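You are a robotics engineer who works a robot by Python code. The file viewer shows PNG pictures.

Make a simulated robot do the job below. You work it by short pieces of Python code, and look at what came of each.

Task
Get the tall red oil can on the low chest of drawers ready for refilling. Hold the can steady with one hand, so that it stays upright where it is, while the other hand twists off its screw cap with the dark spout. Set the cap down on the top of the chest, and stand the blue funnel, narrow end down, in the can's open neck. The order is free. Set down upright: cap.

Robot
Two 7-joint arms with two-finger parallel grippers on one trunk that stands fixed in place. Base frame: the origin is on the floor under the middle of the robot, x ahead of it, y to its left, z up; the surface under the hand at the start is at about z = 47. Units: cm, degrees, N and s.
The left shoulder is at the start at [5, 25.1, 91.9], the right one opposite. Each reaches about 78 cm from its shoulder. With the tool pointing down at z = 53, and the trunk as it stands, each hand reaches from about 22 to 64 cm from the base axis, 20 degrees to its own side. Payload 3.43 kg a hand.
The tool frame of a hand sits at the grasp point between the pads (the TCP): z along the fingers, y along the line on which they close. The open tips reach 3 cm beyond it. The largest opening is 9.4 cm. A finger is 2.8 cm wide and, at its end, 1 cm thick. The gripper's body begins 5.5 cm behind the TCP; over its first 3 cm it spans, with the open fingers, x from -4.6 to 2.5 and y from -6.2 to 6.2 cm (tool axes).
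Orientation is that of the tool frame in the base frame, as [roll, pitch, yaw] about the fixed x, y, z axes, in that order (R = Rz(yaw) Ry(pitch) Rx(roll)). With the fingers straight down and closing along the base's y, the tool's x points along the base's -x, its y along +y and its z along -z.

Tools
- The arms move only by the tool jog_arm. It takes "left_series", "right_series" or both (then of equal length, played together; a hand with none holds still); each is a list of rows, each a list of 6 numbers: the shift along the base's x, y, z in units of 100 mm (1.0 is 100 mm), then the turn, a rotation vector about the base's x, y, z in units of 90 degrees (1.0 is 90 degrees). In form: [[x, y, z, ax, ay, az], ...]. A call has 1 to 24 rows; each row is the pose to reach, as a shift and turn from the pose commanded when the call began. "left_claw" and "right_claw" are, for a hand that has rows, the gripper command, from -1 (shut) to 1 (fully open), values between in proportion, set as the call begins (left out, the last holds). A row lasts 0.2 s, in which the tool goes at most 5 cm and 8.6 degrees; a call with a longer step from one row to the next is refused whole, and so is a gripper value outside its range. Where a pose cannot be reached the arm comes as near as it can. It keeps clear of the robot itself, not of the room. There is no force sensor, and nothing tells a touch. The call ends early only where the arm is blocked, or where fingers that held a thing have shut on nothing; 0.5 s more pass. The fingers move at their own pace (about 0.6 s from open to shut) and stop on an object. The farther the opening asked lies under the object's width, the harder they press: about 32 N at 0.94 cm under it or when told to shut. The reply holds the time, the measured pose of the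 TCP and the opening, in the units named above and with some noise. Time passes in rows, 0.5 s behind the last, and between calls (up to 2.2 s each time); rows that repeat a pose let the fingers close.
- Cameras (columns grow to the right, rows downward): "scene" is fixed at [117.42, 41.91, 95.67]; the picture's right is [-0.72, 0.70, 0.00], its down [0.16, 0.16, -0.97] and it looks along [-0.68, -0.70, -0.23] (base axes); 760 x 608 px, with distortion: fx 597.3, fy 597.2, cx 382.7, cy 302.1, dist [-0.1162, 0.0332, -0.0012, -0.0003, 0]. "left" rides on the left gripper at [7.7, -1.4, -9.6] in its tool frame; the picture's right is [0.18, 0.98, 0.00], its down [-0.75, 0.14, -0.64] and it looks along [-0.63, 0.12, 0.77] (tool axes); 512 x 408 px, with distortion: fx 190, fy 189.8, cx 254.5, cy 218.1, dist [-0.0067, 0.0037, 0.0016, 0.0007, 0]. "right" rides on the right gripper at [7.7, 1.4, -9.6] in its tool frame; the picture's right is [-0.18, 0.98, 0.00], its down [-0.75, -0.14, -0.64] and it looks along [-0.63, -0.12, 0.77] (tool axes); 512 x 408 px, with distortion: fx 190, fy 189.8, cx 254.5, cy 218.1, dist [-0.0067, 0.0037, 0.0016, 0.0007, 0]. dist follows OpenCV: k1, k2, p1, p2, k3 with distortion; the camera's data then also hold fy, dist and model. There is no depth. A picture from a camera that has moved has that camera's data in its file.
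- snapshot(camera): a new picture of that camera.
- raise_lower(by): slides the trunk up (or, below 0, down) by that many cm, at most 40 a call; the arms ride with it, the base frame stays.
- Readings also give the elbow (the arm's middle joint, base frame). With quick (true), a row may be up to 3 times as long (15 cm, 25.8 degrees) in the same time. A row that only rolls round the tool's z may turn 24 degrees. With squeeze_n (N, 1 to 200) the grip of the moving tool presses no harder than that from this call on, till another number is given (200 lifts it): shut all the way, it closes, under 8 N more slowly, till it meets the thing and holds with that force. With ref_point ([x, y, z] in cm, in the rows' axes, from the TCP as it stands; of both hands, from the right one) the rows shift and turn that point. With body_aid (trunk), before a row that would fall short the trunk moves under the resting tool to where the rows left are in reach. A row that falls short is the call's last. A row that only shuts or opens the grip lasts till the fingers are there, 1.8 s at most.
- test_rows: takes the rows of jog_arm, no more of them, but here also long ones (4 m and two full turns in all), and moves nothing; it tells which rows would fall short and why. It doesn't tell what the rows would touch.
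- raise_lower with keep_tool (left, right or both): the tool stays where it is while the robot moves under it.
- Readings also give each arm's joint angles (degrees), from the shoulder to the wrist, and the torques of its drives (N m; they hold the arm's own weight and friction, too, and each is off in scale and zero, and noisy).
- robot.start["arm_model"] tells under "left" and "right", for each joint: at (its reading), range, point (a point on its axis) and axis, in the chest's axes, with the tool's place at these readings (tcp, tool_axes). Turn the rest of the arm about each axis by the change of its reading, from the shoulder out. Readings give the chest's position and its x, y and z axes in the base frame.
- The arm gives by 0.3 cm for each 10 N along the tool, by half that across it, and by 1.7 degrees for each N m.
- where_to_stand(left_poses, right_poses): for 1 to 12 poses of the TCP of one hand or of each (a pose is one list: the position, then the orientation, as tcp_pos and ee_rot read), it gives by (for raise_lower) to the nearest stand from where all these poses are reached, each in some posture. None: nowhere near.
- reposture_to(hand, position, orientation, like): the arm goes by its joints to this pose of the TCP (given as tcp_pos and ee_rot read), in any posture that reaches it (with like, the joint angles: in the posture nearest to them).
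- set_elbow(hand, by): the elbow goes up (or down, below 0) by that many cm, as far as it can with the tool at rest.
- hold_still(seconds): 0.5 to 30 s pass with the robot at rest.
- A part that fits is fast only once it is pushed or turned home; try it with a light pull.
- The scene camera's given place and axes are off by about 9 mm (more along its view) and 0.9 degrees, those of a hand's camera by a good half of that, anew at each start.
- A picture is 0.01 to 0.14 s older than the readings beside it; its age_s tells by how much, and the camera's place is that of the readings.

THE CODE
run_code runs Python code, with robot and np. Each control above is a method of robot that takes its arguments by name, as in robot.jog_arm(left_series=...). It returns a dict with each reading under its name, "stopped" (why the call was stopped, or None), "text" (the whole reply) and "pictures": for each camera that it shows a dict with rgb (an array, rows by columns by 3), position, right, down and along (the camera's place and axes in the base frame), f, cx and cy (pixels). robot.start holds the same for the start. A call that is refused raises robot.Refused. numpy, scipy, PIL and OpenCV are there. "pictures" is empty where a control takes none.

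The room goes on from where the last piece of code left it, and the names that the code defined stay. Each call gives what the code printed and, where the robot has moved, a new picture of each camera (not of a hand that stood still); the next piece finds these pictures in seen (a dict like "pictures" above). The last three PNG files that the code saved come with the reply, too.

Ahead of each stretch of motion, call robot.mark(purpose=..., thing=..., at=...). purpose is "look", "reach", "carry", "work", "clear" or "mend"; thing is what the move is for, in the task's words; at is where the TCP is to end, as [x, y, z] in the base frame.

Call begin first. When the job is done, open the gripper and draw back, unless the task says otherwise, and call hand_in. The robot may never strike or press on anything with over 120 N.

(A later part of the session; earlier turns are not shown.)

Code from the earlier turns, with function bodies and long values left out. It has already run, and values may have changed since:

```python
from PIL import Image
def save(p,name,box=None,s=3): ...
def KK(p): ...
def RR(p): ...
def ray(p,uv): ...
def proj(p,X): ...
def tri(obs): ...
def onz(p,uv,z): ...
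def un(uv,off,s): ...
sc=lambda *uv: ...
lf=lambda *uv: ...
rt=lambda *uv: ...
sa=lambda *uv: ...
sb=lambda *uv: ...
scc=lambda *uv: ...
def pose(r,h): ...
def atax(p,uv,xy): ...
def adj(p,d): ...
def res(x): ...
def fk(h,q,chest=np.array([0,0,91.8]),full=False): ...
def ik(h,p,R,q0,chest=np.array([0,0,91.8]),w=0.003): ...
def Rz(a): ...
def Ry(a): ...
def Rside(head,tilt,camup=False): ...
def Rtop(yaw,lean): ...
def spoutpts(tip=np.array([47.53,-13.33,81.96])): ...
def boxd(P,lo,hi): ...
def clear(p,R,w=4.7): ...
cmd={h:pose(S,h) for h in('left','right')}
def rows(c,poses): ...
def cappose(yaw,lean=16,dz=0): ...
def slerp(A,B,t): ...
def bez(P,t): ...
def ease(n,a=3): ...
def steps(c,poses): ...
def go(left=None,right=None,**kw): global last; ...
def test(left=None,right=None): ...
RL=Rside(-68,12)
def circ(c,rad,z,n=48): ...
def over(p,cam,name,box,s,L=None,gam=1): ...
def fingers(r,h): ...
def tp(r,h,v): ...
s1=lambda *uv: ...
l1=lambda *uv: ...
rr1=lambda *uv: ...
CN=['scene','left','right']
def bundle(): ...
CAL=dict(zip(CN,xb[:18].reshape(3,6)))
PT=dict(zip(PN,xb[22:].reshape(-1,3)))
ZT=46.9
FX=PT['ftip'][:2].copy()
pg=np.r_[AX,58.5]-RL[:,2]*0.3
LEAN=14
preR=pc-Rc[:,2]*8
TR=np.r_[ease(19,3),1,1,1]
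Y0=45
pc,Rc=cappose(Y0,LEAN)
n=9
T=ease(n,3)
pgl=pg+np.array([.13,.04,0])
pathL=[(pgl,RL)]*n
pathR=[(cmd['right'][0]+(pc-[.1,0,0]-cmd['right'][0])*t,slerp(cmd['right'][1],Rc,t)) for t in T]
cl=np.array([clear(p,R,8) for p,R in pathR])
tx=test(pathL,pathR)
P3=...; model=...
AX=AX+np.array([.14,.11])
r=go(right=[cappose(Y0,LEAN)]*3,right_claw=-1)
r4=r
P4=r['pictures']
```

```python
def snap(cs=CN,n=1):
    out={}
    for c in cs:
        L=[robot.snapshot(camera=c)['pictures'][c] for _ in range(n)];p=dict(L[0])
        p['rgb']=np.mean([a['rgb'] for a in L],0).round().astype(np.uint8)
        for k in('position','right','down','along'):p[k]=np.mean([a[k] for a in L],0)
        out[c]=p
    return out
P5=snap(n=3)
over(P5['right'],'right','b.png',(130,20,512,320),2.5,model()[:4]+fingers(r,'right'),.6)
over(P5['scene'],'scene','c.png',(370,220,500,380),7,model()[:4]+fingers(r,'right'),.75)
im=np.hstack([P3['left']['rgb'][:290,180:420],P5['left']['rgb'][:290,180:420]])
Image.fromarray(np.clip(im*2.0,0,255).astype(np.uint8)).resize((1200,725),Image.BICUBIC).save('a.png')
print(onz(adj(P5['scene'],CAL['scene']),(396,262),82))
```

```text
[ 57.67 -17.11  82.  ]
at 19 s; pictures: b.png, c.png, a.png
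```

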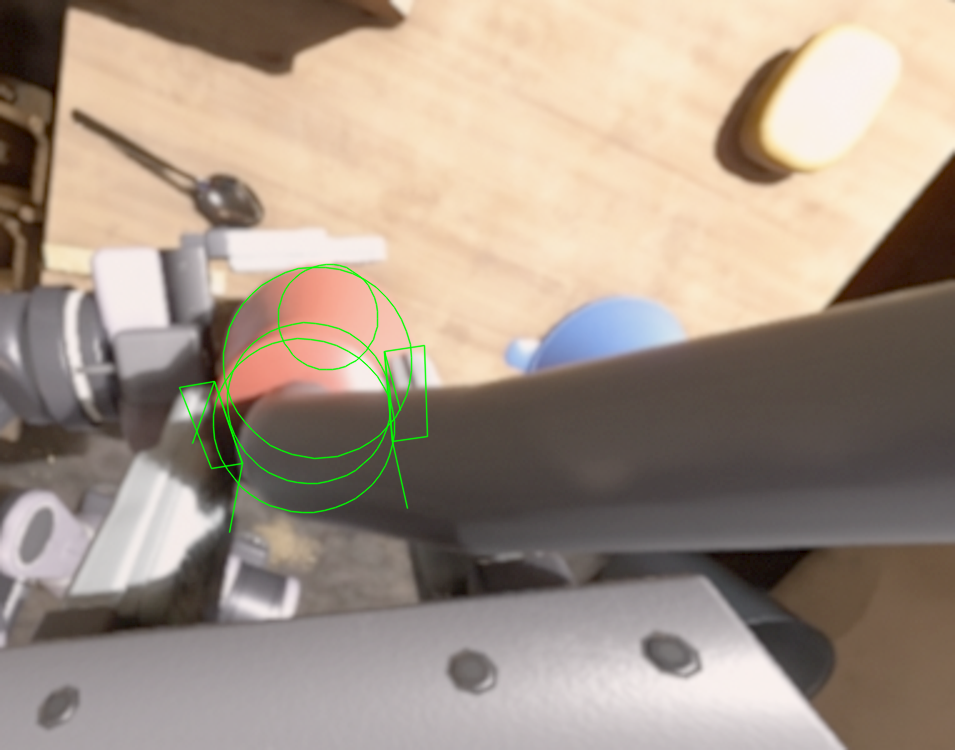

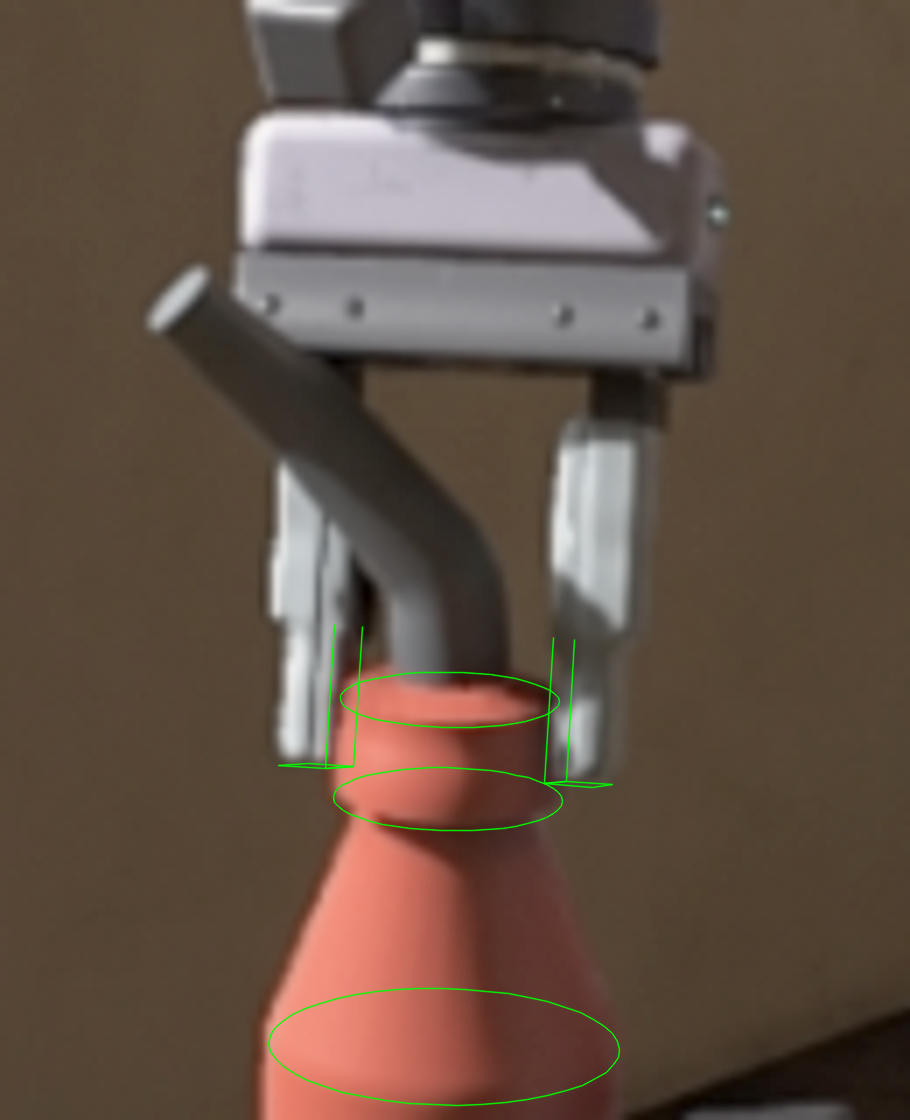

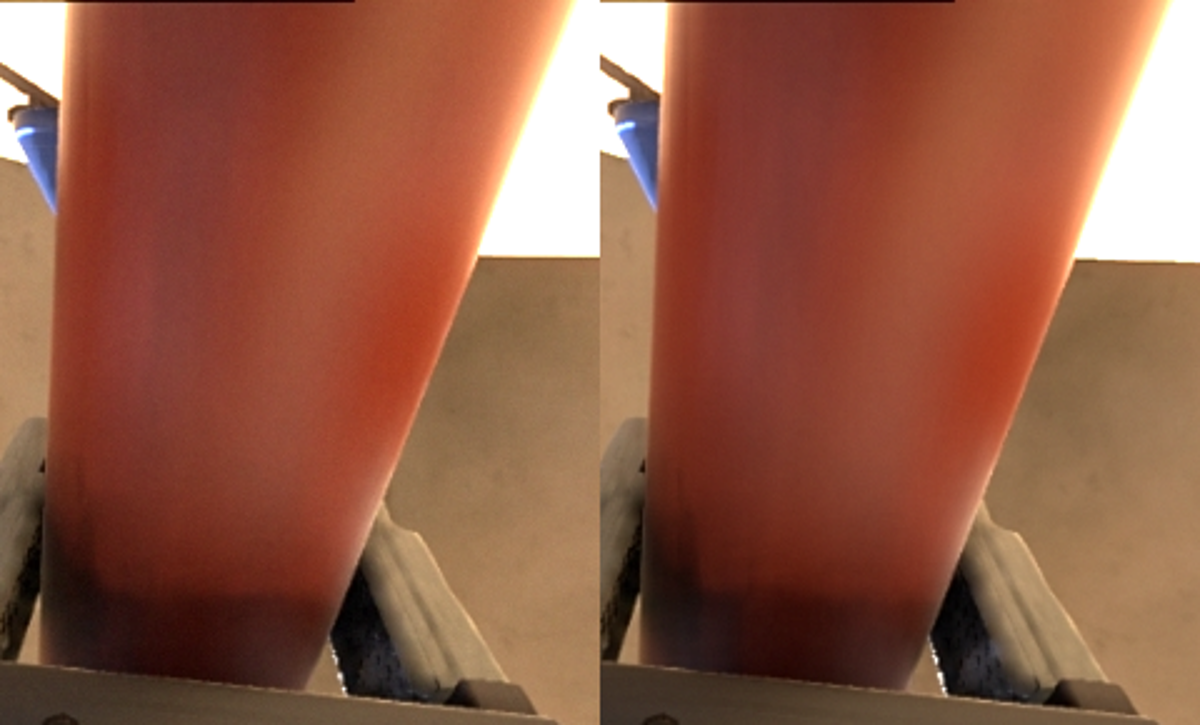

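```python
for YE in(392,390,387,384):
    path=[cappose(210+(YE-210)*t,LEAN,.3*(165+(YE-210)*t)/360) for t in ease(24,3)]
    tx=test(right=path);print(YE,tx,steps(cmd['right'],path))
    if 'every row' in tx:break
if 'every row' in tx:
    robot.mark(purpose='work',thing='screw cap with the dark spout',at=[float(a) for a in path[-1][0]])
    r=go(right=path);r6=r;P6=snap(n=3)
    over(P6['right'],'right','b.png',(130,20,512,320),2.5,model()[:4]+fingers(r,'right'),.7)
    over(P6['scene'],'scene','c.png',(370,220,500,380),7,model()[:4]+fingers(r,'right'),.7)
```

```text
392 every row is in reach (np.float64(0.10686598591158623), np.float64(8.425925925926004))
right err [0.14 0.12 0.17] [-0.14  0.03  0.22]
t: 24.2
left_tcp_pos: [53.5, -13.26, 58.76]
left_ee_rot: [179.5, 77.7, 111.4]
left_grip_width: 7.73
left_joint angles: [59.8, 0.9, -100.9, 48.9, 31.6, 19.2, 36.4]
left_joint torques: [12.57, -2.52, 4.24, 0.29, 0.09, 0.53, 0.05]
left_elbow: [30.52, 23.43, 76.56]
right_tcp_pos: [54.35, -12.87, 75.07]
right_ee_rot: [-179.9, -14.1, -147.8]
right_grip_width: 4.59
right_joint angles: [94.4, 7.8, -96.4, 47.5, -81.1, 102.6, -172.6]
right_joint torques: [14.15, 1.12, 4.07, -0.58, 0.05, 0.45, -0.03]
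right_elbow: [34.7, -27.1, 93.98]
right joints allow a turn about the tool's z of: [350.0, 0.0]
trunk travel left (down, up): [-13.4, 29.8]
chest position: [0.0, -0.1, 91.82]
chest axes: [[1.0, 0.0, 0.0002], [0.0, 1.0, 0.0001], [-0.0002, -0.0001, 1.0]]
at 24 s; pictures: scene, right, left, b.png, c.png
```

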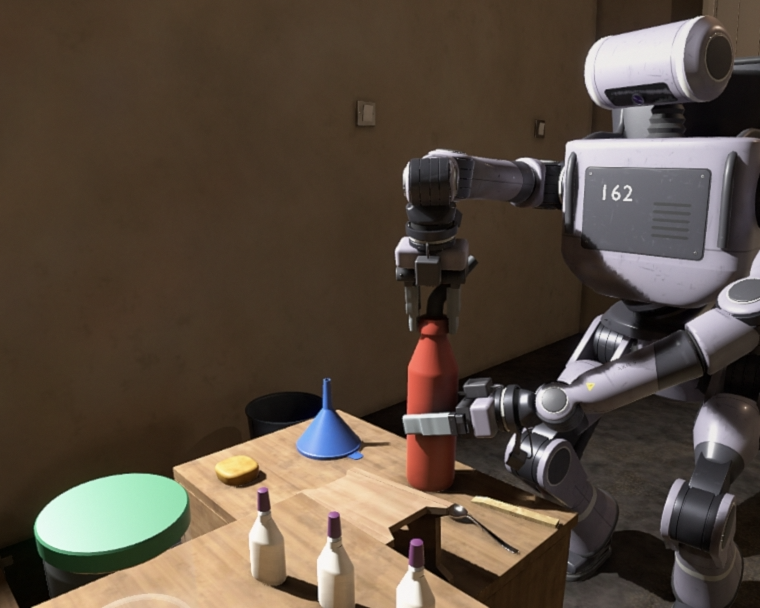

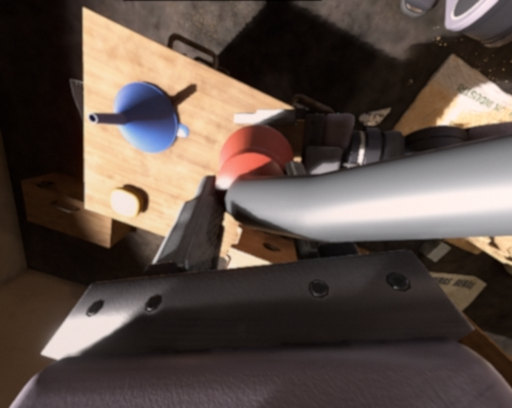

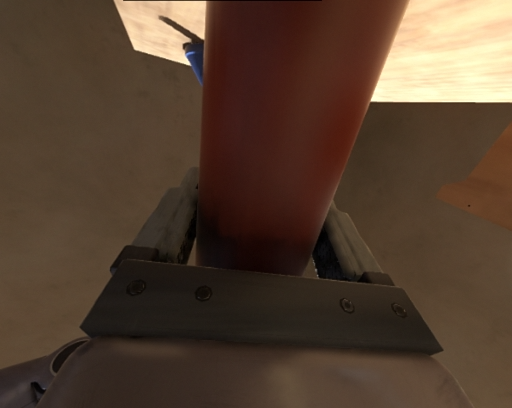

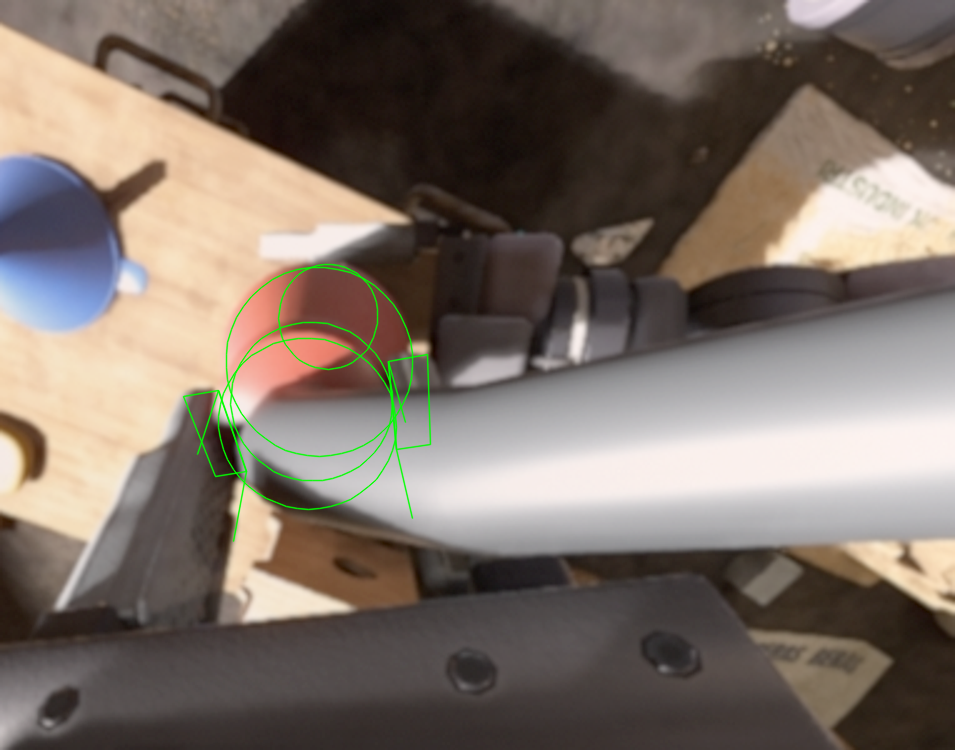

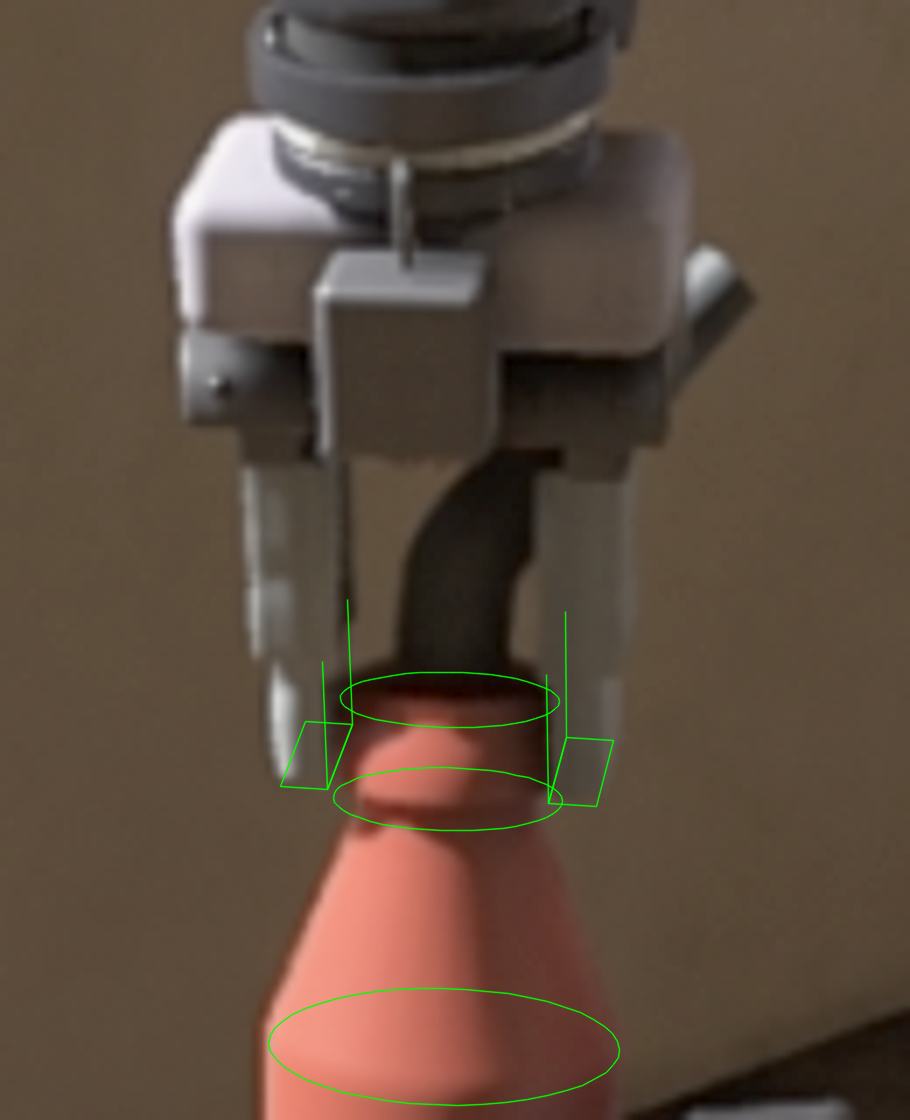

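```python
p0,R0=cmd['right']
robot.mark(purpose='work',thing='screw cap with the dark spout',at=[float(a) for a in p0+[0,0,.75]])
r=go(right=[(p0+[0,0,.75*t],R0) for t in (.3,.7,1)]);r7=r;P7=snap(n=3)
over(P7['right'],'right','b.png',(130,20,512,320),2.5,model()[:4]+fingers(r,'right'),.7)
over(P7['scene'],'scene','c.png',(370,220,500,380),7,model()[:4]+fingers(r,'right'),.7)
```

```text
right err [0.01 0.01 0.06] [-0.03 -0.14  0.02]
t: 25.1
left_tcp_pos: [53.5, -13.25, 58.76]
left_ee_rot: [179.5, 77.7, 111.5]
left_grip_width: 7.73
left_joint angles: [59.7, 0.9, -100.9, 48.9, 31.6, 19.3, 36.4]
left_joint torques: [12.33, -1.46, 5.0, 0.29, 0.1, 0.55, 0.02]
left_elbow: [30.52, 23.43, 76.56]
right_tcp_pos: [54.22, -12.98, 75.71]
right_ee_rot: [-179.9, -13.9, -148.0]
right_grip_width: 4.59
right_joint angles: [95.0, 8.1, -96.2, 48.0, -80.8, 103.2, -172.3]
right_joint torques: [14.64, 0.46, 3.94, -0.47, 0.19, 0.44, -0.06]
right_elbow: [34.62, -27.16, 93.97]
right joints allow a turn about the tool's z of: [350.0, 0.0]
trunk travel left (down, up): [-13.4, 29.8]
chest position: [0.0, -0.1, 91.82]
chest axes: [[1.0, 0.0, 0.0002], [0.0, 1.0, 0.0], [-0.0002, 0.0, 1.0]]
at 25 s; pictures: scene, right, b.png, c.png
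```

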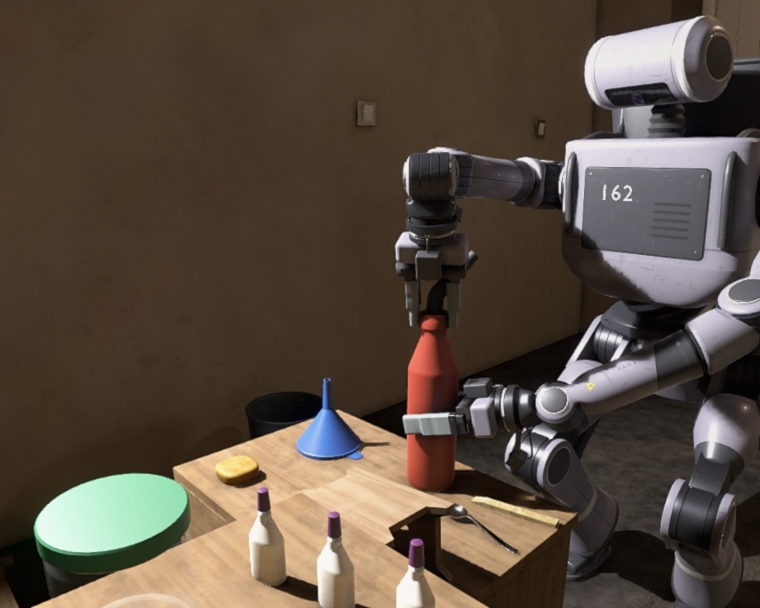

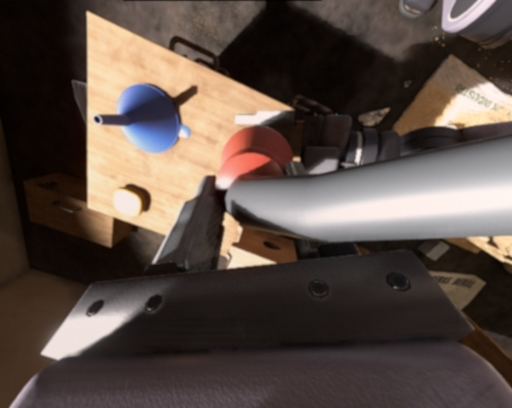

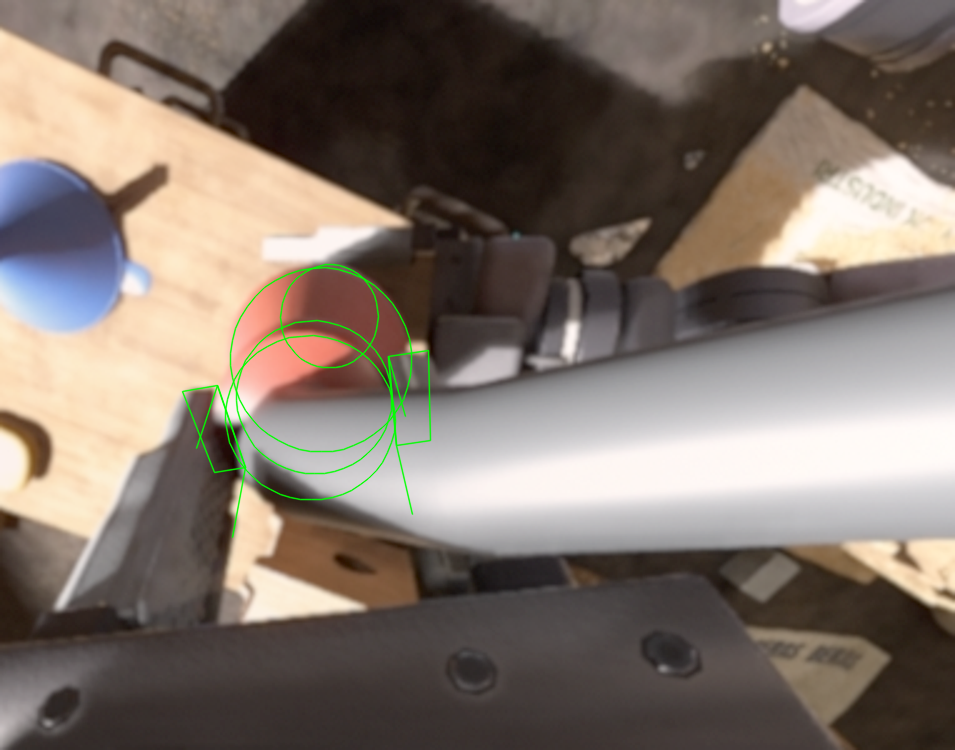

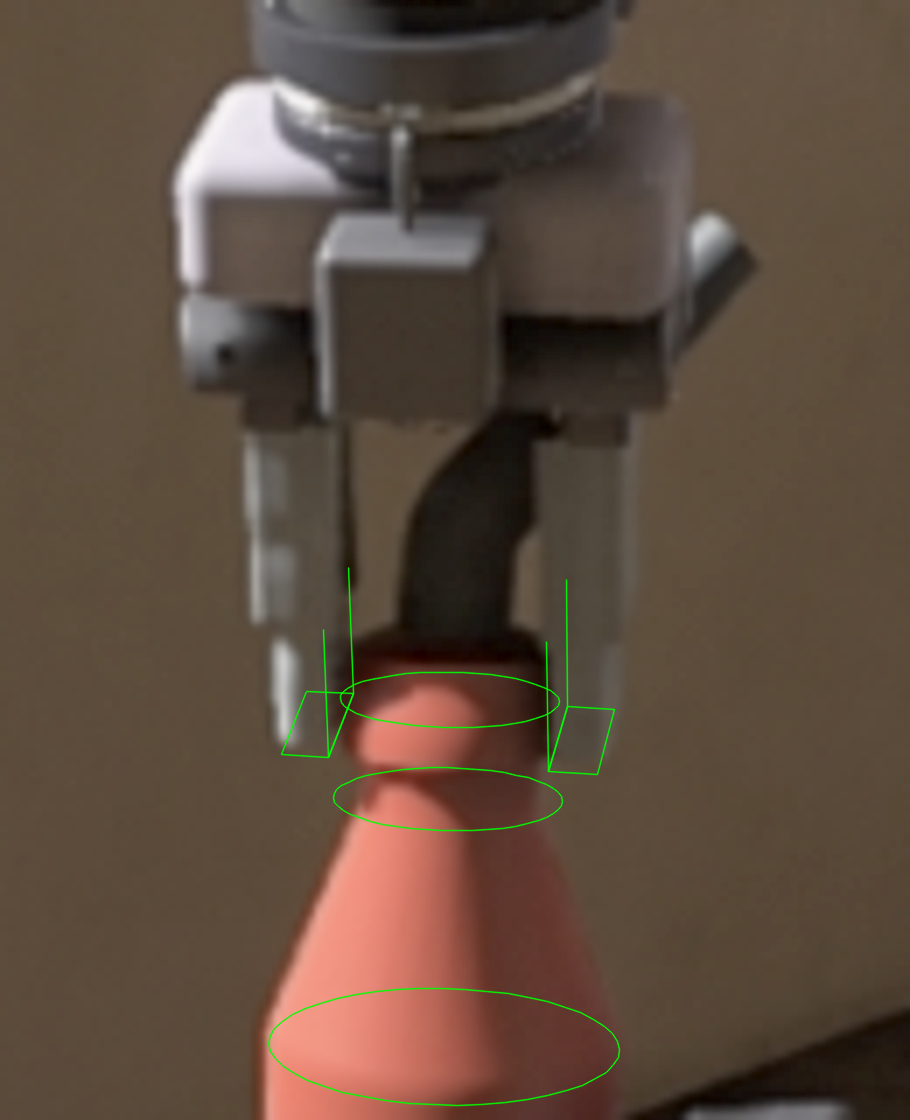

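```python
def boxpts(lo,hi,d=1.0):
    g=np.array(np.meshgrid(*[np.linspace(a,b,max(2,int((b-a)/d)+2)) for a,b in zip(lo,hi)])).reshape(3,-1).T
    return g[(np.isclose(g,lo)|np.isclose(g,hi)).any(1)]
def gboxes(w,h='right'):
    s=1 if h=='right' else -1
    B=[([-1.4,w/2,-1],[1.4,w/2+1.2,3]),([-1.4,-w/2-1.2,-1],[1.4,-w/2,3]),([-1.6,w/2,-7.5],[1.6,w/2+1.6,0]),([-1.6,-w/2-1.6,-7.5],[1.6,-w/2,0]),
       ([-2.6,-5,-10.5],[2.6,5,-5.5]),([-4.6,-1.8,-10.5],[-2.5,1.8,-5.5]),([-3.7,-3.7,-22],[3.7,3.7,-10.5]),([3,s*1.4-1.6,-13],[10,s*1.4+1.6,-8.8])]
    return [(np.array(a,float),np.array(b,float)) for a,b in B]
def gpts(w): return np.vstack([boxpts(a,b,1.5) for a,b in gboxes(w)])
def segd(P,a,b):
    t=np.clip((P-a)@(b-a)/((b-a)@(b-a)),0,1);return np.linalg.norm(P-a-t[:,None]*(b-a),axis=1)
def revd(P,c,prof):
    Q=np.c_[np.linalg.norm(P[:,:2]-c,axis=1),P[:,2]];prof=np.array(prof,float)
    d=np.min([segd(Q,a,b) for a,b in zip(prof,prof[1:])],0)
    ins=(Q[:,0]<np.interp(Q[:,1],prof[:,1],prof[:,0],right=-1));return np.where(ins,-d,d)
dcan=lambda P:revd(P,AX,[(3.9,46.9),(3.9,66),(2.1,71.3),(2.1,73.3),(0,73.31)])
dfun=lambda P:np.minimum(revd(P,FX,[(5.8,46.9),(5.8,47.5),(.95,54.2),(.7,59.5),(0,59.51)]),np.linalg.norm(P-PT['tab'],axis=1)-1.3)
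def dleft(P):
    p,R=cmd['left'];Q=(P-p)@R;return np.min([boxd(Q,a,b) for a,b in gboxes(7.73,'left')],0)
dsoap=lambda P:np.linalg.norm(P-PT['soap'],axis=1)-4
def capparts(xy,az,z=ZT):
    u=np.array([np.cos(np.radians(az)),np.sin(np.radians(az))]);return np.r_[xy,z+2],np.r_[xy,z+4.6],np.r_[xy+5.8*u,z+10.5]
def dcap(P,xy,az):
    a,b,c=capparts(xy,az);return np.min([revd(P,xy,[(2.4,ZT),(2.4,ZT+2.2),(0,ZT+2.21)]),segd(P,a,b)-1.25,segd(P,b,c)-1.1],0)
def cappts(xy,az,z=ZT):
    a,b,c=capparts(xy,az,z);L=[circ(xy,2.4,z,13),circ(xy,2.4,z+2.2,13)]
    for t in np.linspace(0,1,4): m=b+(c-b)*t;L.append(circ(m[:2],1.2-.4*t,m[2],9))
    return np.vstack(L)
def placepose(xy,yaw,zb=ZT): R=Rtop(yaw,LEAN);return np.r_[xy,zb+.30]-R[:,2]*3,R
def wrist(p,R): return p-R[:,2]*19
SH=np.array([5,-25.1,91.8]);G7=gpts(6.6);G4=gpts(4.5)
out=[]
for x in np.arange(50,66,1.):
  for y in np.arange(-42,-5,1.):
    xy=np.array([x,y])
    if np.linalg.norm(xy-AX)<9 or np.linalg.norm(xy-FX)<10.5:continue
    for yaw in range(150,391,15):
        p,R=placepose(xy,yaw);re=np.linalg.norm(wrist(p,R)-SH)
        if re>60:continue
        az=180+yaw-69;P=np.vstack([p+G7@R.T,cappts(xy,az)]);P=np.vstack([P,P+[0,0,4],P+[0,0,9]])
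        c=[dcan(P).min(),dfun(P).min(),dleft(P).min()]
        if min(c)<1.5:continue
        f=[dcap(np.r_[FX,55.8]+G4@Rside(hd,0,True).T,xy,az).min() for hd in(0,15,30)]
        out.append([min(c),x,y,yaw,re]+c+f)
out=np.array(out);out=out[np.argsort(-out[:,0])]
print(out[:25]);print(out[out[:,4]<57.5][:25]);print(out[out[:,3]>320][:10])
```

```text
[[  4.79  64.   -23.   225.    59.95   5.26   4.79   5.     8.23   8.19   8.55]
 [  4.48  64.   -23.   210.    59.16   4.64   4.48   4.94   7.74   7.95   8.51]
 [  4.41  63.   -23.   225.    59.03   4.56   4.41   4.63   7.7    7.7    7.96]
 [  4.08  64.   -22.   225.    59.94   4.56   5.49   4.08   9.06   9.     9.3 ]
 [  4.03  64.   -24.   225.    59.99   5.97   4.03   5.93   7.43   7.42   7.85]
 [  3.96  64.   -24.   210.    59.17   5.5    3.96   5.81   7.01   7.27   7.85]
 [  3.85  63.   -23.   210.    58.24   4.14   3.85   4.5    7.1    7.25   7.78]
 [  3.85  65.   -23.   195.    59.59   3.85   4.25   4.78   7.7    8.12   8.85]
 [  3.83  62.   -23.   240.    59.16   4.02   3.83   5.12   7.63   7.32   7.45]
 [  3.83  62.   -23.   225.    58.12   3.86   3.83   4.33   7.2    7.14   7.45]
 [  3.77  64.   -22.   210.    59.15   3.77   5.07   4.04   8.5    8.66   9.18]
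 [  3.72  65.   -24.   195.    59.58   4.68   3.72   5.74   7.11   7.56   8.33]
 [  3.7   63.   -22.   225.    59.02   3.85   5.16   3.7    8.56   8.51   8.76]
 [  3.53  63.   -24.   225.    59.07   5.27   3.53   5.56   6.86   6.89   7.21]
 [  3.36  64.   -25.   210.    59.21   6.37   3.36   6.71   6.31   6.63   7.21]
 [  3.31  64.   -23.   195.    58.67   3.31   3.65   4.49   6.89   7.31   8.01]
 [  3.27  63.   -22.   210.    58.24   3.27   4.46   3.6    7.88   8.     8.48]
 [  3.22  62.   -22.   240.    59.12   3.22   4.54   4.13   8.55   8.2    8.29]
 [  3.22  62.   -23.   210.    57.32   3.64   3.22   4.12   6.48   6.59   7.07]
 [  3.21  63.   -24.   210.    58.26   5.01   3.21   5.42   6.33   6.54   7.12]
 [  3.2   64.   -21.   225.    59.93   3.85   6.22   3.2    9.91   9.85  10.07]
 [  3.17  65.   -25.   195.    59.6    5.55   3.17   6.7    6.54   7.05   7.83]
 [  3.15  62.   -24.   240.    59.21   4.85   3.15   6.12   6.72   6.45   6.66]
 [  3.15  62.   -24.   225.    58.15   4.63   3.15   5.31   6.34   6.33   6.66]
 [  3.14  62.   -22.   225.    58.1    3.14   4.54   3.35   8.08   7.99   8.27]]
[[  3.22  62.   -23.   210.    57.32   3.64   3.22   4.12   6.48   6.59   7.07]
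 [  3.13  61.   -23.   225.    57.2    3.23   3.13   4.24   6.75   6.63   6.9 ]
 [  2.77  62.   -22.   210.    57.32   2.77   3.93   3.19   7.24   7.36   7.8 ]
 [  2.67  50.   -26.   315.    54.22   2.74   2.67   2.94   2.76   4.25   5.99]
 [  2.63  61.   -23.   210.    56.41   3.14   2.63   3.77   5.84   5.96   6.39]
 [  2.5   62.   -24.   210.    57.34   4.5    2.5    5.04   5.69   5.84   6.38]
 [  2.46  62.   -23.   195.    56.84   2.57   2.46   3.98   5.27   5.69   6.39]
 [  2.45  61.   -22.   225.    57.18   2.45   3.84   3.25   7.66   7.5    7.73]
 [  2.43  60.   -23.   240.    57.33   3.05   2.43   5.04   7.03   6.68   6.72]
 [  2.43  60.   -23.   225.    56.29   2.69   2.43   4.39   6.34   6.15   6.37]
 [  2.42  61.   -24.   225.    57.24   4.06   2.42   5.24   5.85   5.78   6.11]
 [  2.27  61.   -22.   210.    56.41   2.27   3.45   2.82   6.62   6.73   7.15]
 [  2.15  50.   -26.   165.    46.15   4.23   2.15   2.67  -0.84  -0.88   0.43]
 [  2.14  60.   -22.   240.    57.29   2.14   3.25   4.52   7.99   7.62   7.62]
 [  2.13  60.   -23.   210.    55.5    2.64   2.13   3.63   5.21   5.32   5.74]
 [  2.09  51.   -26.   330.    55.81   2.43   2.09   2.38   2.78   4.26   5.93]
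 [  2.06  58.   -22.   255.    56.65   2.26   2.59   2.06   7.97   7.68   7.38]
 [  2.01  50.   -26.   330.    54.9    2.76   2.72   2.01   2.76   4.25   5.99]
 [  2.    50.   -26.   300.    53.32   2.92   2.07   2.     2.76   4.25   5.99]
 [  1.98  61.   -23.   195.    55.93   2.32   1.98   3.67   4.47   4.9    5.57]
 [  1.93  50.   -26.   150.    46.64   3.83   2.98   1.93  -0.79  -0.97   0.42]
 [  1.93  51.   -26.   315.    55.13   2.63   1.93   2.52   2.78   4.26   5.93]
 [  1.91  62.   -21.   210.    57.34   1.91   4.62   2.27   8.03   8.14   8.55]
 [  1.89  59.   -23.   240.    56.42   2.67   1.89   4.32   6.81   6.39   6.38]
 [  1.89  59.   -23.   225.    55.38   2.22   1.89   4.4    5.93   5.73   5.88]]
[[  2.09  51.   -26.   330.    55.81   2.43   2.09   2.38   2.78   4.26   5.93]
 [  2.01  50.   -26.   330.    54.9    2.76   2.72   2.01   2.76   4.25   5.99]
 [  1.78  50.   -26.   345.    55.32   3.37   1.95   1.78   2.76   4.25   5.99]
 [  1.75  50.   -25.   360.    55.44   2.73   1.75   1.89   3.68   5.2    6.97]]
at 25 s; pictures: none, as the robot has not moved
```

```python
CP=np.array([61.6,-23.0]);YP=217
zb0=cmd['right'][0][2]+cmd['right'][1][2,2]*3-.3
N=38;U=np.r_[0,0,ease(24,3),np.ones(N-26)]
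from scipy.interpolate import PchipInterpolator as PC
i=np.arange(1,N+1)
zz=PC([0,1,4,8,16,24,31,36,38],[zb0,zb0+.4,75.3,76.5,75,68,55.5,48.8,48.0])(i)
ss=PC([0,4,6,12,20,28,38],[0,0,.06,.55,1.08,1.03,1])(i)
path=[placepose(AX+(CP-AX)*s,392+(YP-392)*u,z) for s,u,z in zip(ss,U,zz)]
cl=[]
for (p,R),s,u,z in zip(path,ss,U,zz):
    P=np.vstack([p+gpts(4.6)@R.T,cappts(AX+(CP-AX)*s,180+392+(YP-392)*u-69,z)]);cl.append(min(dcan(P).min(),dfun(P).min(),dleft(P).min()))
print(np.array(cl),steps(cmd['right'],path))
tx=test(right=path[1::2]+[placepose(CP,YP,ZT-.2)]);print(tx)
if 'every row' in tx and min(cl[4:])>1.5 and steps(cmd['right'],path)[1]<8.6:
    robot.mark(purpose='carry',thing='screw cap with the dark spout',at=[float(a) for a in placepose(CP,YP)[0]])
    r=go(right=path[:22])
    if r['stopped'] is None:
        r=go(right=path[22:]);r8=r;P8=snap(n=3)
        over(P8['scene'],'scene','c.png',(285,370,415,510),7,[circ(CP,2.35,48),circ(CP,2.28,50.15),circ(FX,5.8,ZT)]+fingers(r,'right'),.8)
        over(P8['scene'],'scene','b.png',(405,300,465,360),12,[circ(AX,2.0,73.2),circ(AX,2.0,71.35)],.8)
```

```text
[0.2  0.43 1.31 2.02 2.44 2.8  3.09 3.19 3.17 3.09 3.27 3.68 4.26 5.05 5.95 6.88 7.61 7.83 7.91 7.84 7.51 7.07 6.69 6.3  5.83 5.63 5.17 5.02 4.34 3.88 3.83
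 3.79 3.75 3.71 3.68 3.65 3.62 3.61] (np.float64(1.999600775051897), np.float64(8.101851851851901))
every row is in reach
right err [ 0.12  0.03 -0.09] [-0.1  -0.17  0.07]
t: 30.0
left_tcp_pos: [53.51, -13.21, 58.76]
left_ee_rot: [-179.7, 77.9, 112.3]
left_grip_width: 7.73
left_joint angles: [59.7, 0.9, -100.9, 48.9, 31.7, 19.4, 36.5]
left_joint torques: [12.53, -2.66, 4.19, 0.49, 0.11, 0.46, 0.01]
left_elbow: [30.52, 23.43, 76.56]
right_tcp_pos: [61.94, -24.31, 73.43]
right_ee_rot: [179.8, -14.0, 59.8]
right_grip_width: 4.59
right_joint angles: [91.8, 27.9, -94.2, 50.3, -78.1, 77.3, -38.6]
right_joint torques: [14.99, 0.28, 4.5, -0.56, 0.28, -0.13, -0.09]
right_elbow: [32.0, -37.25, 92.43]
right joints allow a turn about the tool's z of: [210.0, -130.0]
trunk travel left (down, up): [-13.4, 29.8]
chest position: [-0.01, -0.1, 91.82]
chest axes: [[1.0, 0.0, 0.0003], [0.0, 1.0, 0.0], [-0.0003, 0.0, 1.0]]
right err [-0.04  0.17 -0.08] [-0.28  0.04  0.25]
t: 33.5
left_tcp_pos: [53.51, -13.21, 58.76]
left_ee_rot: [-179.7, 77.8, 112.4]
left_grip_width: 7.73
left_joint angles: [59.7, 0.9, -100.9, 49.0, 31.7, 19.3, 36.5]
left_joint torques: [12.57, -2.5, 4.46, 0.67, 0.05, 0.53, -0.08]
left_elbow: [30.52, 23.43, 76.56]
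right_tcp_pos: [60.98, -23.27, 51.13]
right_ee_rot: [179.8, -13.8, 37.3]
right_grip_width: 4.59
right_joint angles: [69.5, 19.1, -97.9, 37.2, -85.3, 52.6, -20.4]
right_joint torques: [14.27, 0.5, 3.39, 0.03, 0.08, -0.27, -0.03]
right_elbow: [31.92, -32.81, 81.4]
right joints allow a turn about the tool's z of: [190.0, -150.0]
trunk travel left (down, up): [-13.4, 29.8]
chest position: [0.0, -0.1, 91.82]
chest axes: [[1.0, 0.0, 0.0002], [0.0, 1.0, 0.0], [-0.0002, 0.0, 1.0]]
at 34 s; pictures: scene, right, c.png, b.png
```

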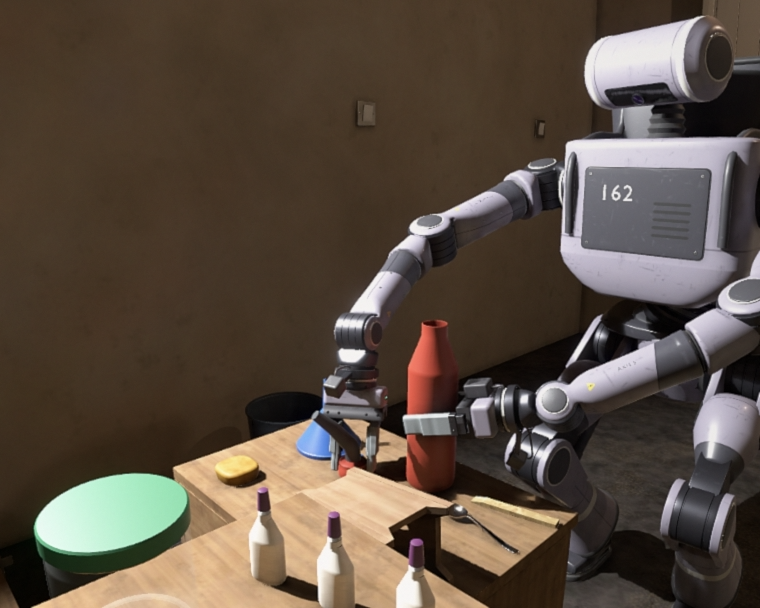

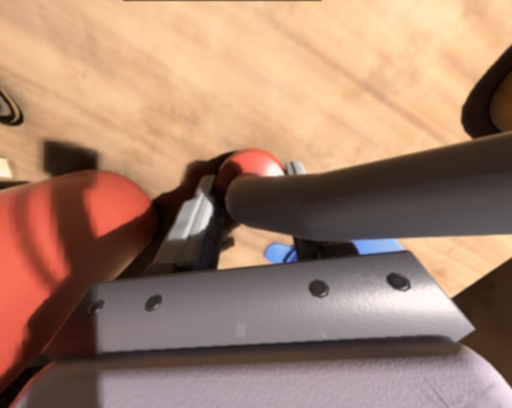

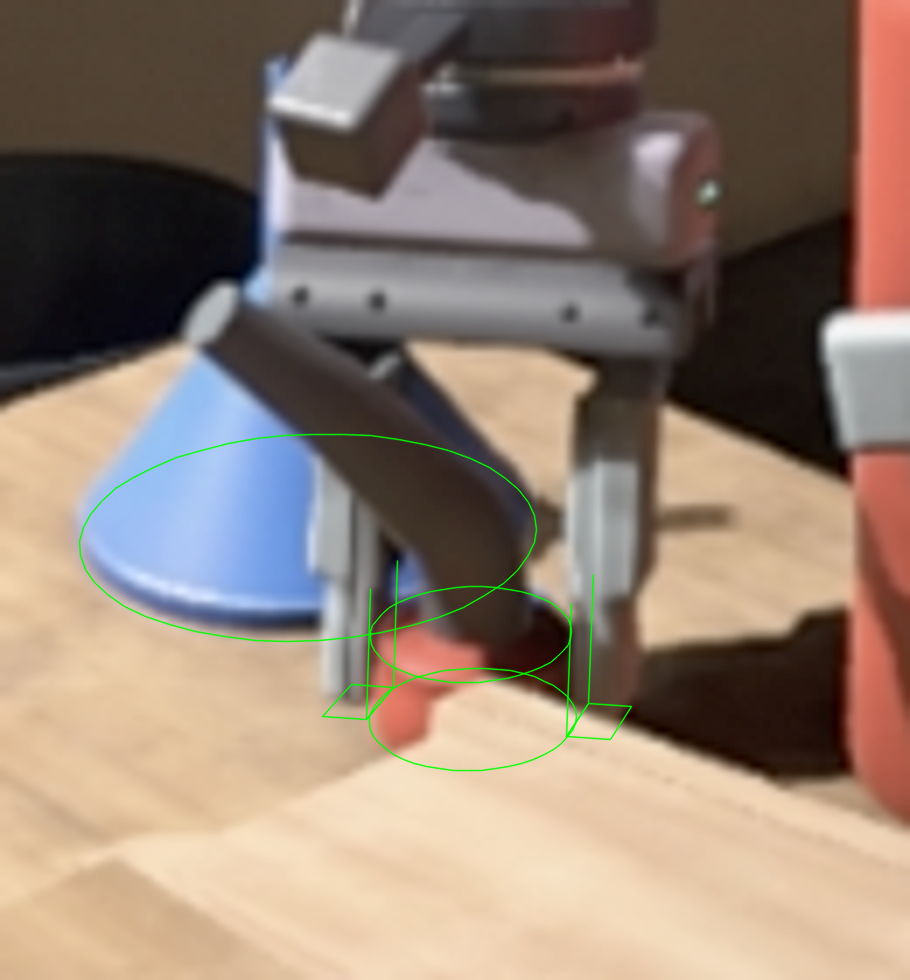

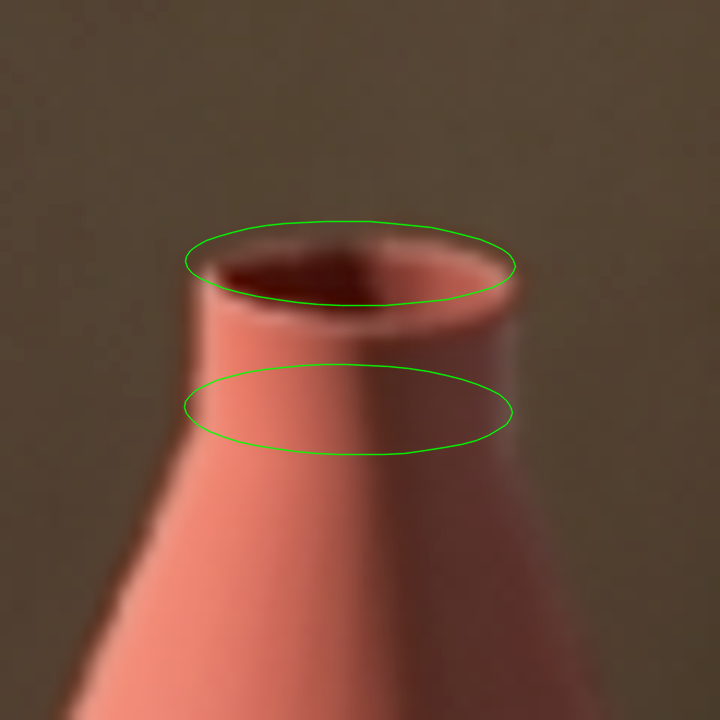

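```python
r=go(right=[placepose(CP,YP,z) for z in(47.6,47.2,46.95,46.8)]);r9=r;P9=snap(n=2)
over(P9['right'],'right','a.png',(130,100,380,290),4,[],.7)
```

```text
right err [0.02 0.14 0.24] [ 0.04 -0.22  0.38]
t: 34.6
left_tcp_pos: [53.49, -13.21, 58.76]
left_ee_rot: [-179.9, 77.8, 112.1]
left_grip_width: 7.73
left_joint angles: [59.7, 0.9, -100.9, 48.8, 31.6, 19.4, 36.5]
left_joint torques: [12.96, -2.71, 4.32, 1.04, 0.03, 0.51, 0.02]
left_elbow: [30.55, 23.77, 76.37]
right_tcp_pos: [61.04, -23.3, 50.25]
right_ee_rot: [179.9, -14.2, 37.4]
right_grip_width: 4.59
right_joint angles: [68.2, 17.4, -97.1, 33.4, -84.5, 51.9, -23.0]
right_joint torques: [11.69, 0.35, 2.2, 0.44, 0.13, -0.26, -0.06]
right_elbow: [31.67, -31.96, 80.83]
right joints allow a turn about the tool's z of: [190.0, -150.0]
trunk travel left (down, up): [-13.4, 29.8]
chest position: [-0.04, -0.08, 91.83]
chest axes: [[1.0, 0.0, 0.0008], [0.0, 1.0, -0.0003], [-0.0008, 0.0003, 1.0]]
at 35 s; pictures: scene, right, a.png
```

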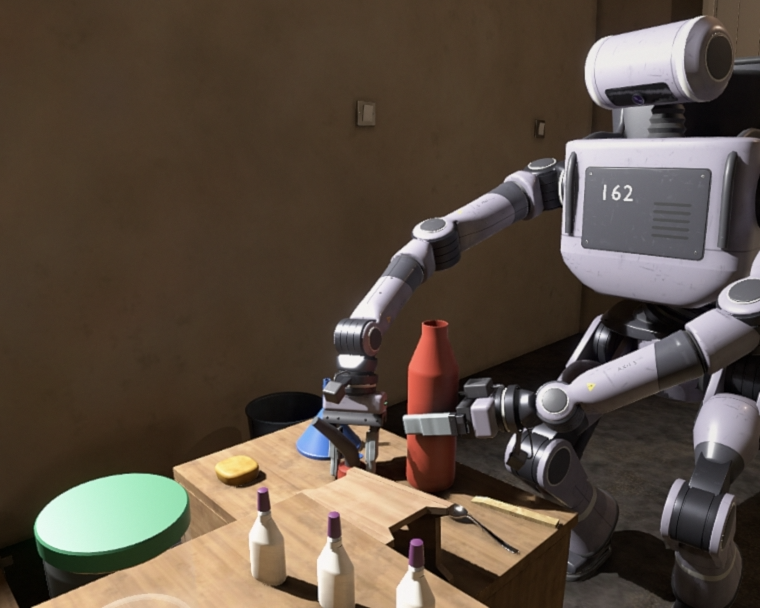

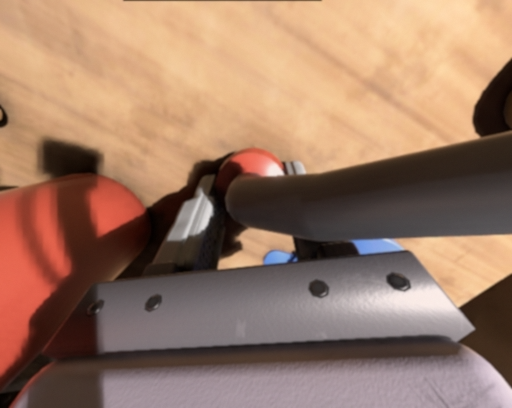

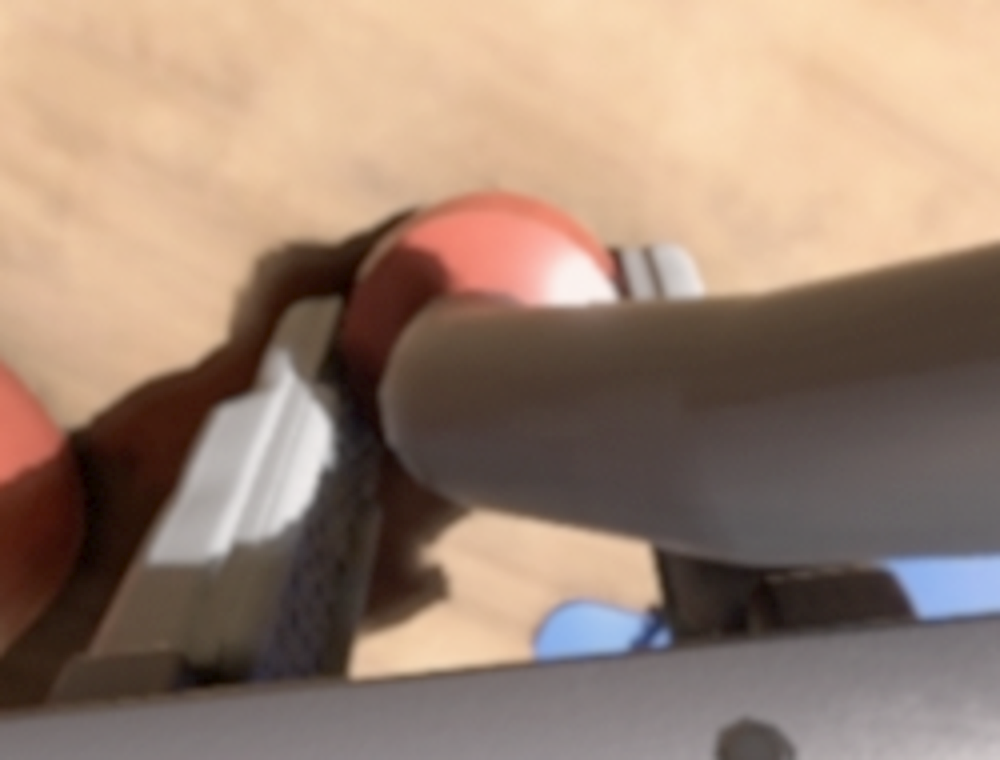

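```python
ZT=47.0;AZC=180+YP-69
p0,R0=cmd['right'];back=np.array([np.cos(np.radians(YP)),np.sin(np.radians(YP)),0])
HF=12;RF=Rside(HF,0,True);pf=np.r_[FX,55.7]-RF[:,2]*1.2;preF=pf-RF[:,2]*8
from scipy.interpolate import CubicSpline
def spl(W,T):
    W=np.array(W,float);s=np.r_[0,np.cumsum(np.linalg.norm(np.diff(W,axis=0),axis=1))];return CubicSpline(s/s[-1],W,bc_type='natural')(T)
W=[p0,p0-R0[:,2]*3+back*1.0,p0-R0[:,2]*8+back*4,[51,-30,61],[48,-34,59],preF]
N=22;T=ease(N,5);U=np.r_[np.zeros(5),ease(N-5,4)]
pathA=[(p,slerp(R0,RF,u)) for p,u in zip(spl(W,T),U)]
G=gpts(6.8)
for p,R in pathA:
    P=p+G@R.T;print(p,np.array([dcan(P).min(),dfun(P).min(),dleft(P).min(),dcap(P,CP,AZC).min(),P[:,2].min()-ZT]))
HC=28
for sg in(1,-1):
    flip=[(np.r_[FX+(AX-FX)*t*t,64+16*t],Rside(HF+(HC-HF)*t,0,True)@Rz(sg*180*t)) for t in np.linspace(0,1,9)]
    print(sg,flip[4][1][:,0],test(right=pathA[1::2]+[(pf,RF)]+flip+[(np.r_[AX,74.5],flip[-1][1]),(np.r_[AX,74.5]-12*flip[-1][1][:,2],flip[-1][1])]))
q=np.array(last['right_joint angles'])
for p,R in pathA[1::2]+[(pf,RF)]:
    q,e=ik('right',p,R,q);print(q,round(e,2))
```

```text
[ 60.93 -23.51  50.22] [ 3.6   3.32  4.5   0.16 -0.03]
[ 60.71 -23.66  50.69] [3.6  3.22 4.61 0.49 0.44]
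[ 60.38 -23.91  51.42] [3.59 2.96 4.72 0.66 1.17]
[ 59.91 -24.26  52.38] [3.6  2.83 4.95 0.94 2.13]
[ 59.3  -24.76  53.57] [3.66 2.9  5.44 1.39 3.32]
[ 58.62 -25.34  54.74] [3.85 2.51 5.68 2.04 4.46]
[ 57.86 -25.94  55.86] [4.14 1.8  5.67 2.6  5.52]
[ 57.02 -26.55  56.95] [4.5  1.79 5.67 3.56 6.52]
[ 56.06 -27.13  58.  ] [4.92 1.33 5.62 4.79 7.5 ]
[ 54.98 -27.67  59.01] [5.23 1.28 5.61 6.22 8.48]
[ 53.83 -28.24  59.89] [5.62 1.49 5.83 7.77 9.37]
[ 52.64 -28.87  60.57] [ 6.19  1.55  6.25  9.38 10.11]
[ 51.46 -29.65  60.95] [ 6.99  1.55  6.6  10.98 10.59]
[ 50.33 -30.6   60.96] [ 8.05  1.92  7.27 12.01 10.75]
[ 49.32 -31.72  60.59] [ 9.3   2.57  8.26 12.83 10.58]
[ 48.51 -32.88  59.92] [10.6   3.55  9.39 13.36 10.14]
[ 48.   -33.99  59.01] [11.8   4.45 10.54 13.62  9.28]
[ 47.84 -34.94  57.96] [12.79  5.1  11.58 13.54  7.61]
[ 47.88 -35.62  57.05] [13.5   5.35 12.38 13.28  6.16]
[ 47.96 -36.09  56.36] [14.01  5.17 12.97 13.09  5.09]
[ 48.03 -36.39  55.9 ] [14.33  5.06 13.35 12.98  4.4 ]
[ 48.06 -36.53  55.7 ] [14.48  5.02 13.53 12.94  4.1 ]
1 [ 0.34 -0.94  0.  ] every row is in reach
-1 [-0.34  0.94  0.  ] every row is in reach
[ 68.89  19.43 -97.76  37.14 -85.24  52.02 -20.6 ] 0.0
[ 71.22  24.52 -99.01  46.36 -87.06  52.56 -15.64] 0.0
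[  74.13   31.6  -100.05   58.21  -89.7    52.39   -9.72] 0.0
[  75.64   41.34 -100.36   73.17  -96.44   46.52   -0.49] 0.0
[  73.5    52.28  -98.33   88.56 -111.33   37.27   13.75] 0.0
[  64.74   61.74  -91.18  100.21 -132.86   29.78   30.76] 0.0
[  44.63   68.1   -74.82  106.52 -161.66   22.62   51.83] 0.0
[  -1.4    56.72  -24.32  105.76 -164.     14.84   32.88] 0.01
[ -10.73   44.66  -12.63   97.95 -164.     -0.83   22.1 ] 0.0
[ -10.25   37.43  -10.75   88.4  -164.    -15.2    17.94] 0.0
[  -9.11   35.04  -10.71   83.88 -164.    -21.2    17.06] 0.0
[   8.53   31.88  -20.12   69.74 -164.    -20.21   17.9 ] 0.0
at 35 s; pictures: scene
```

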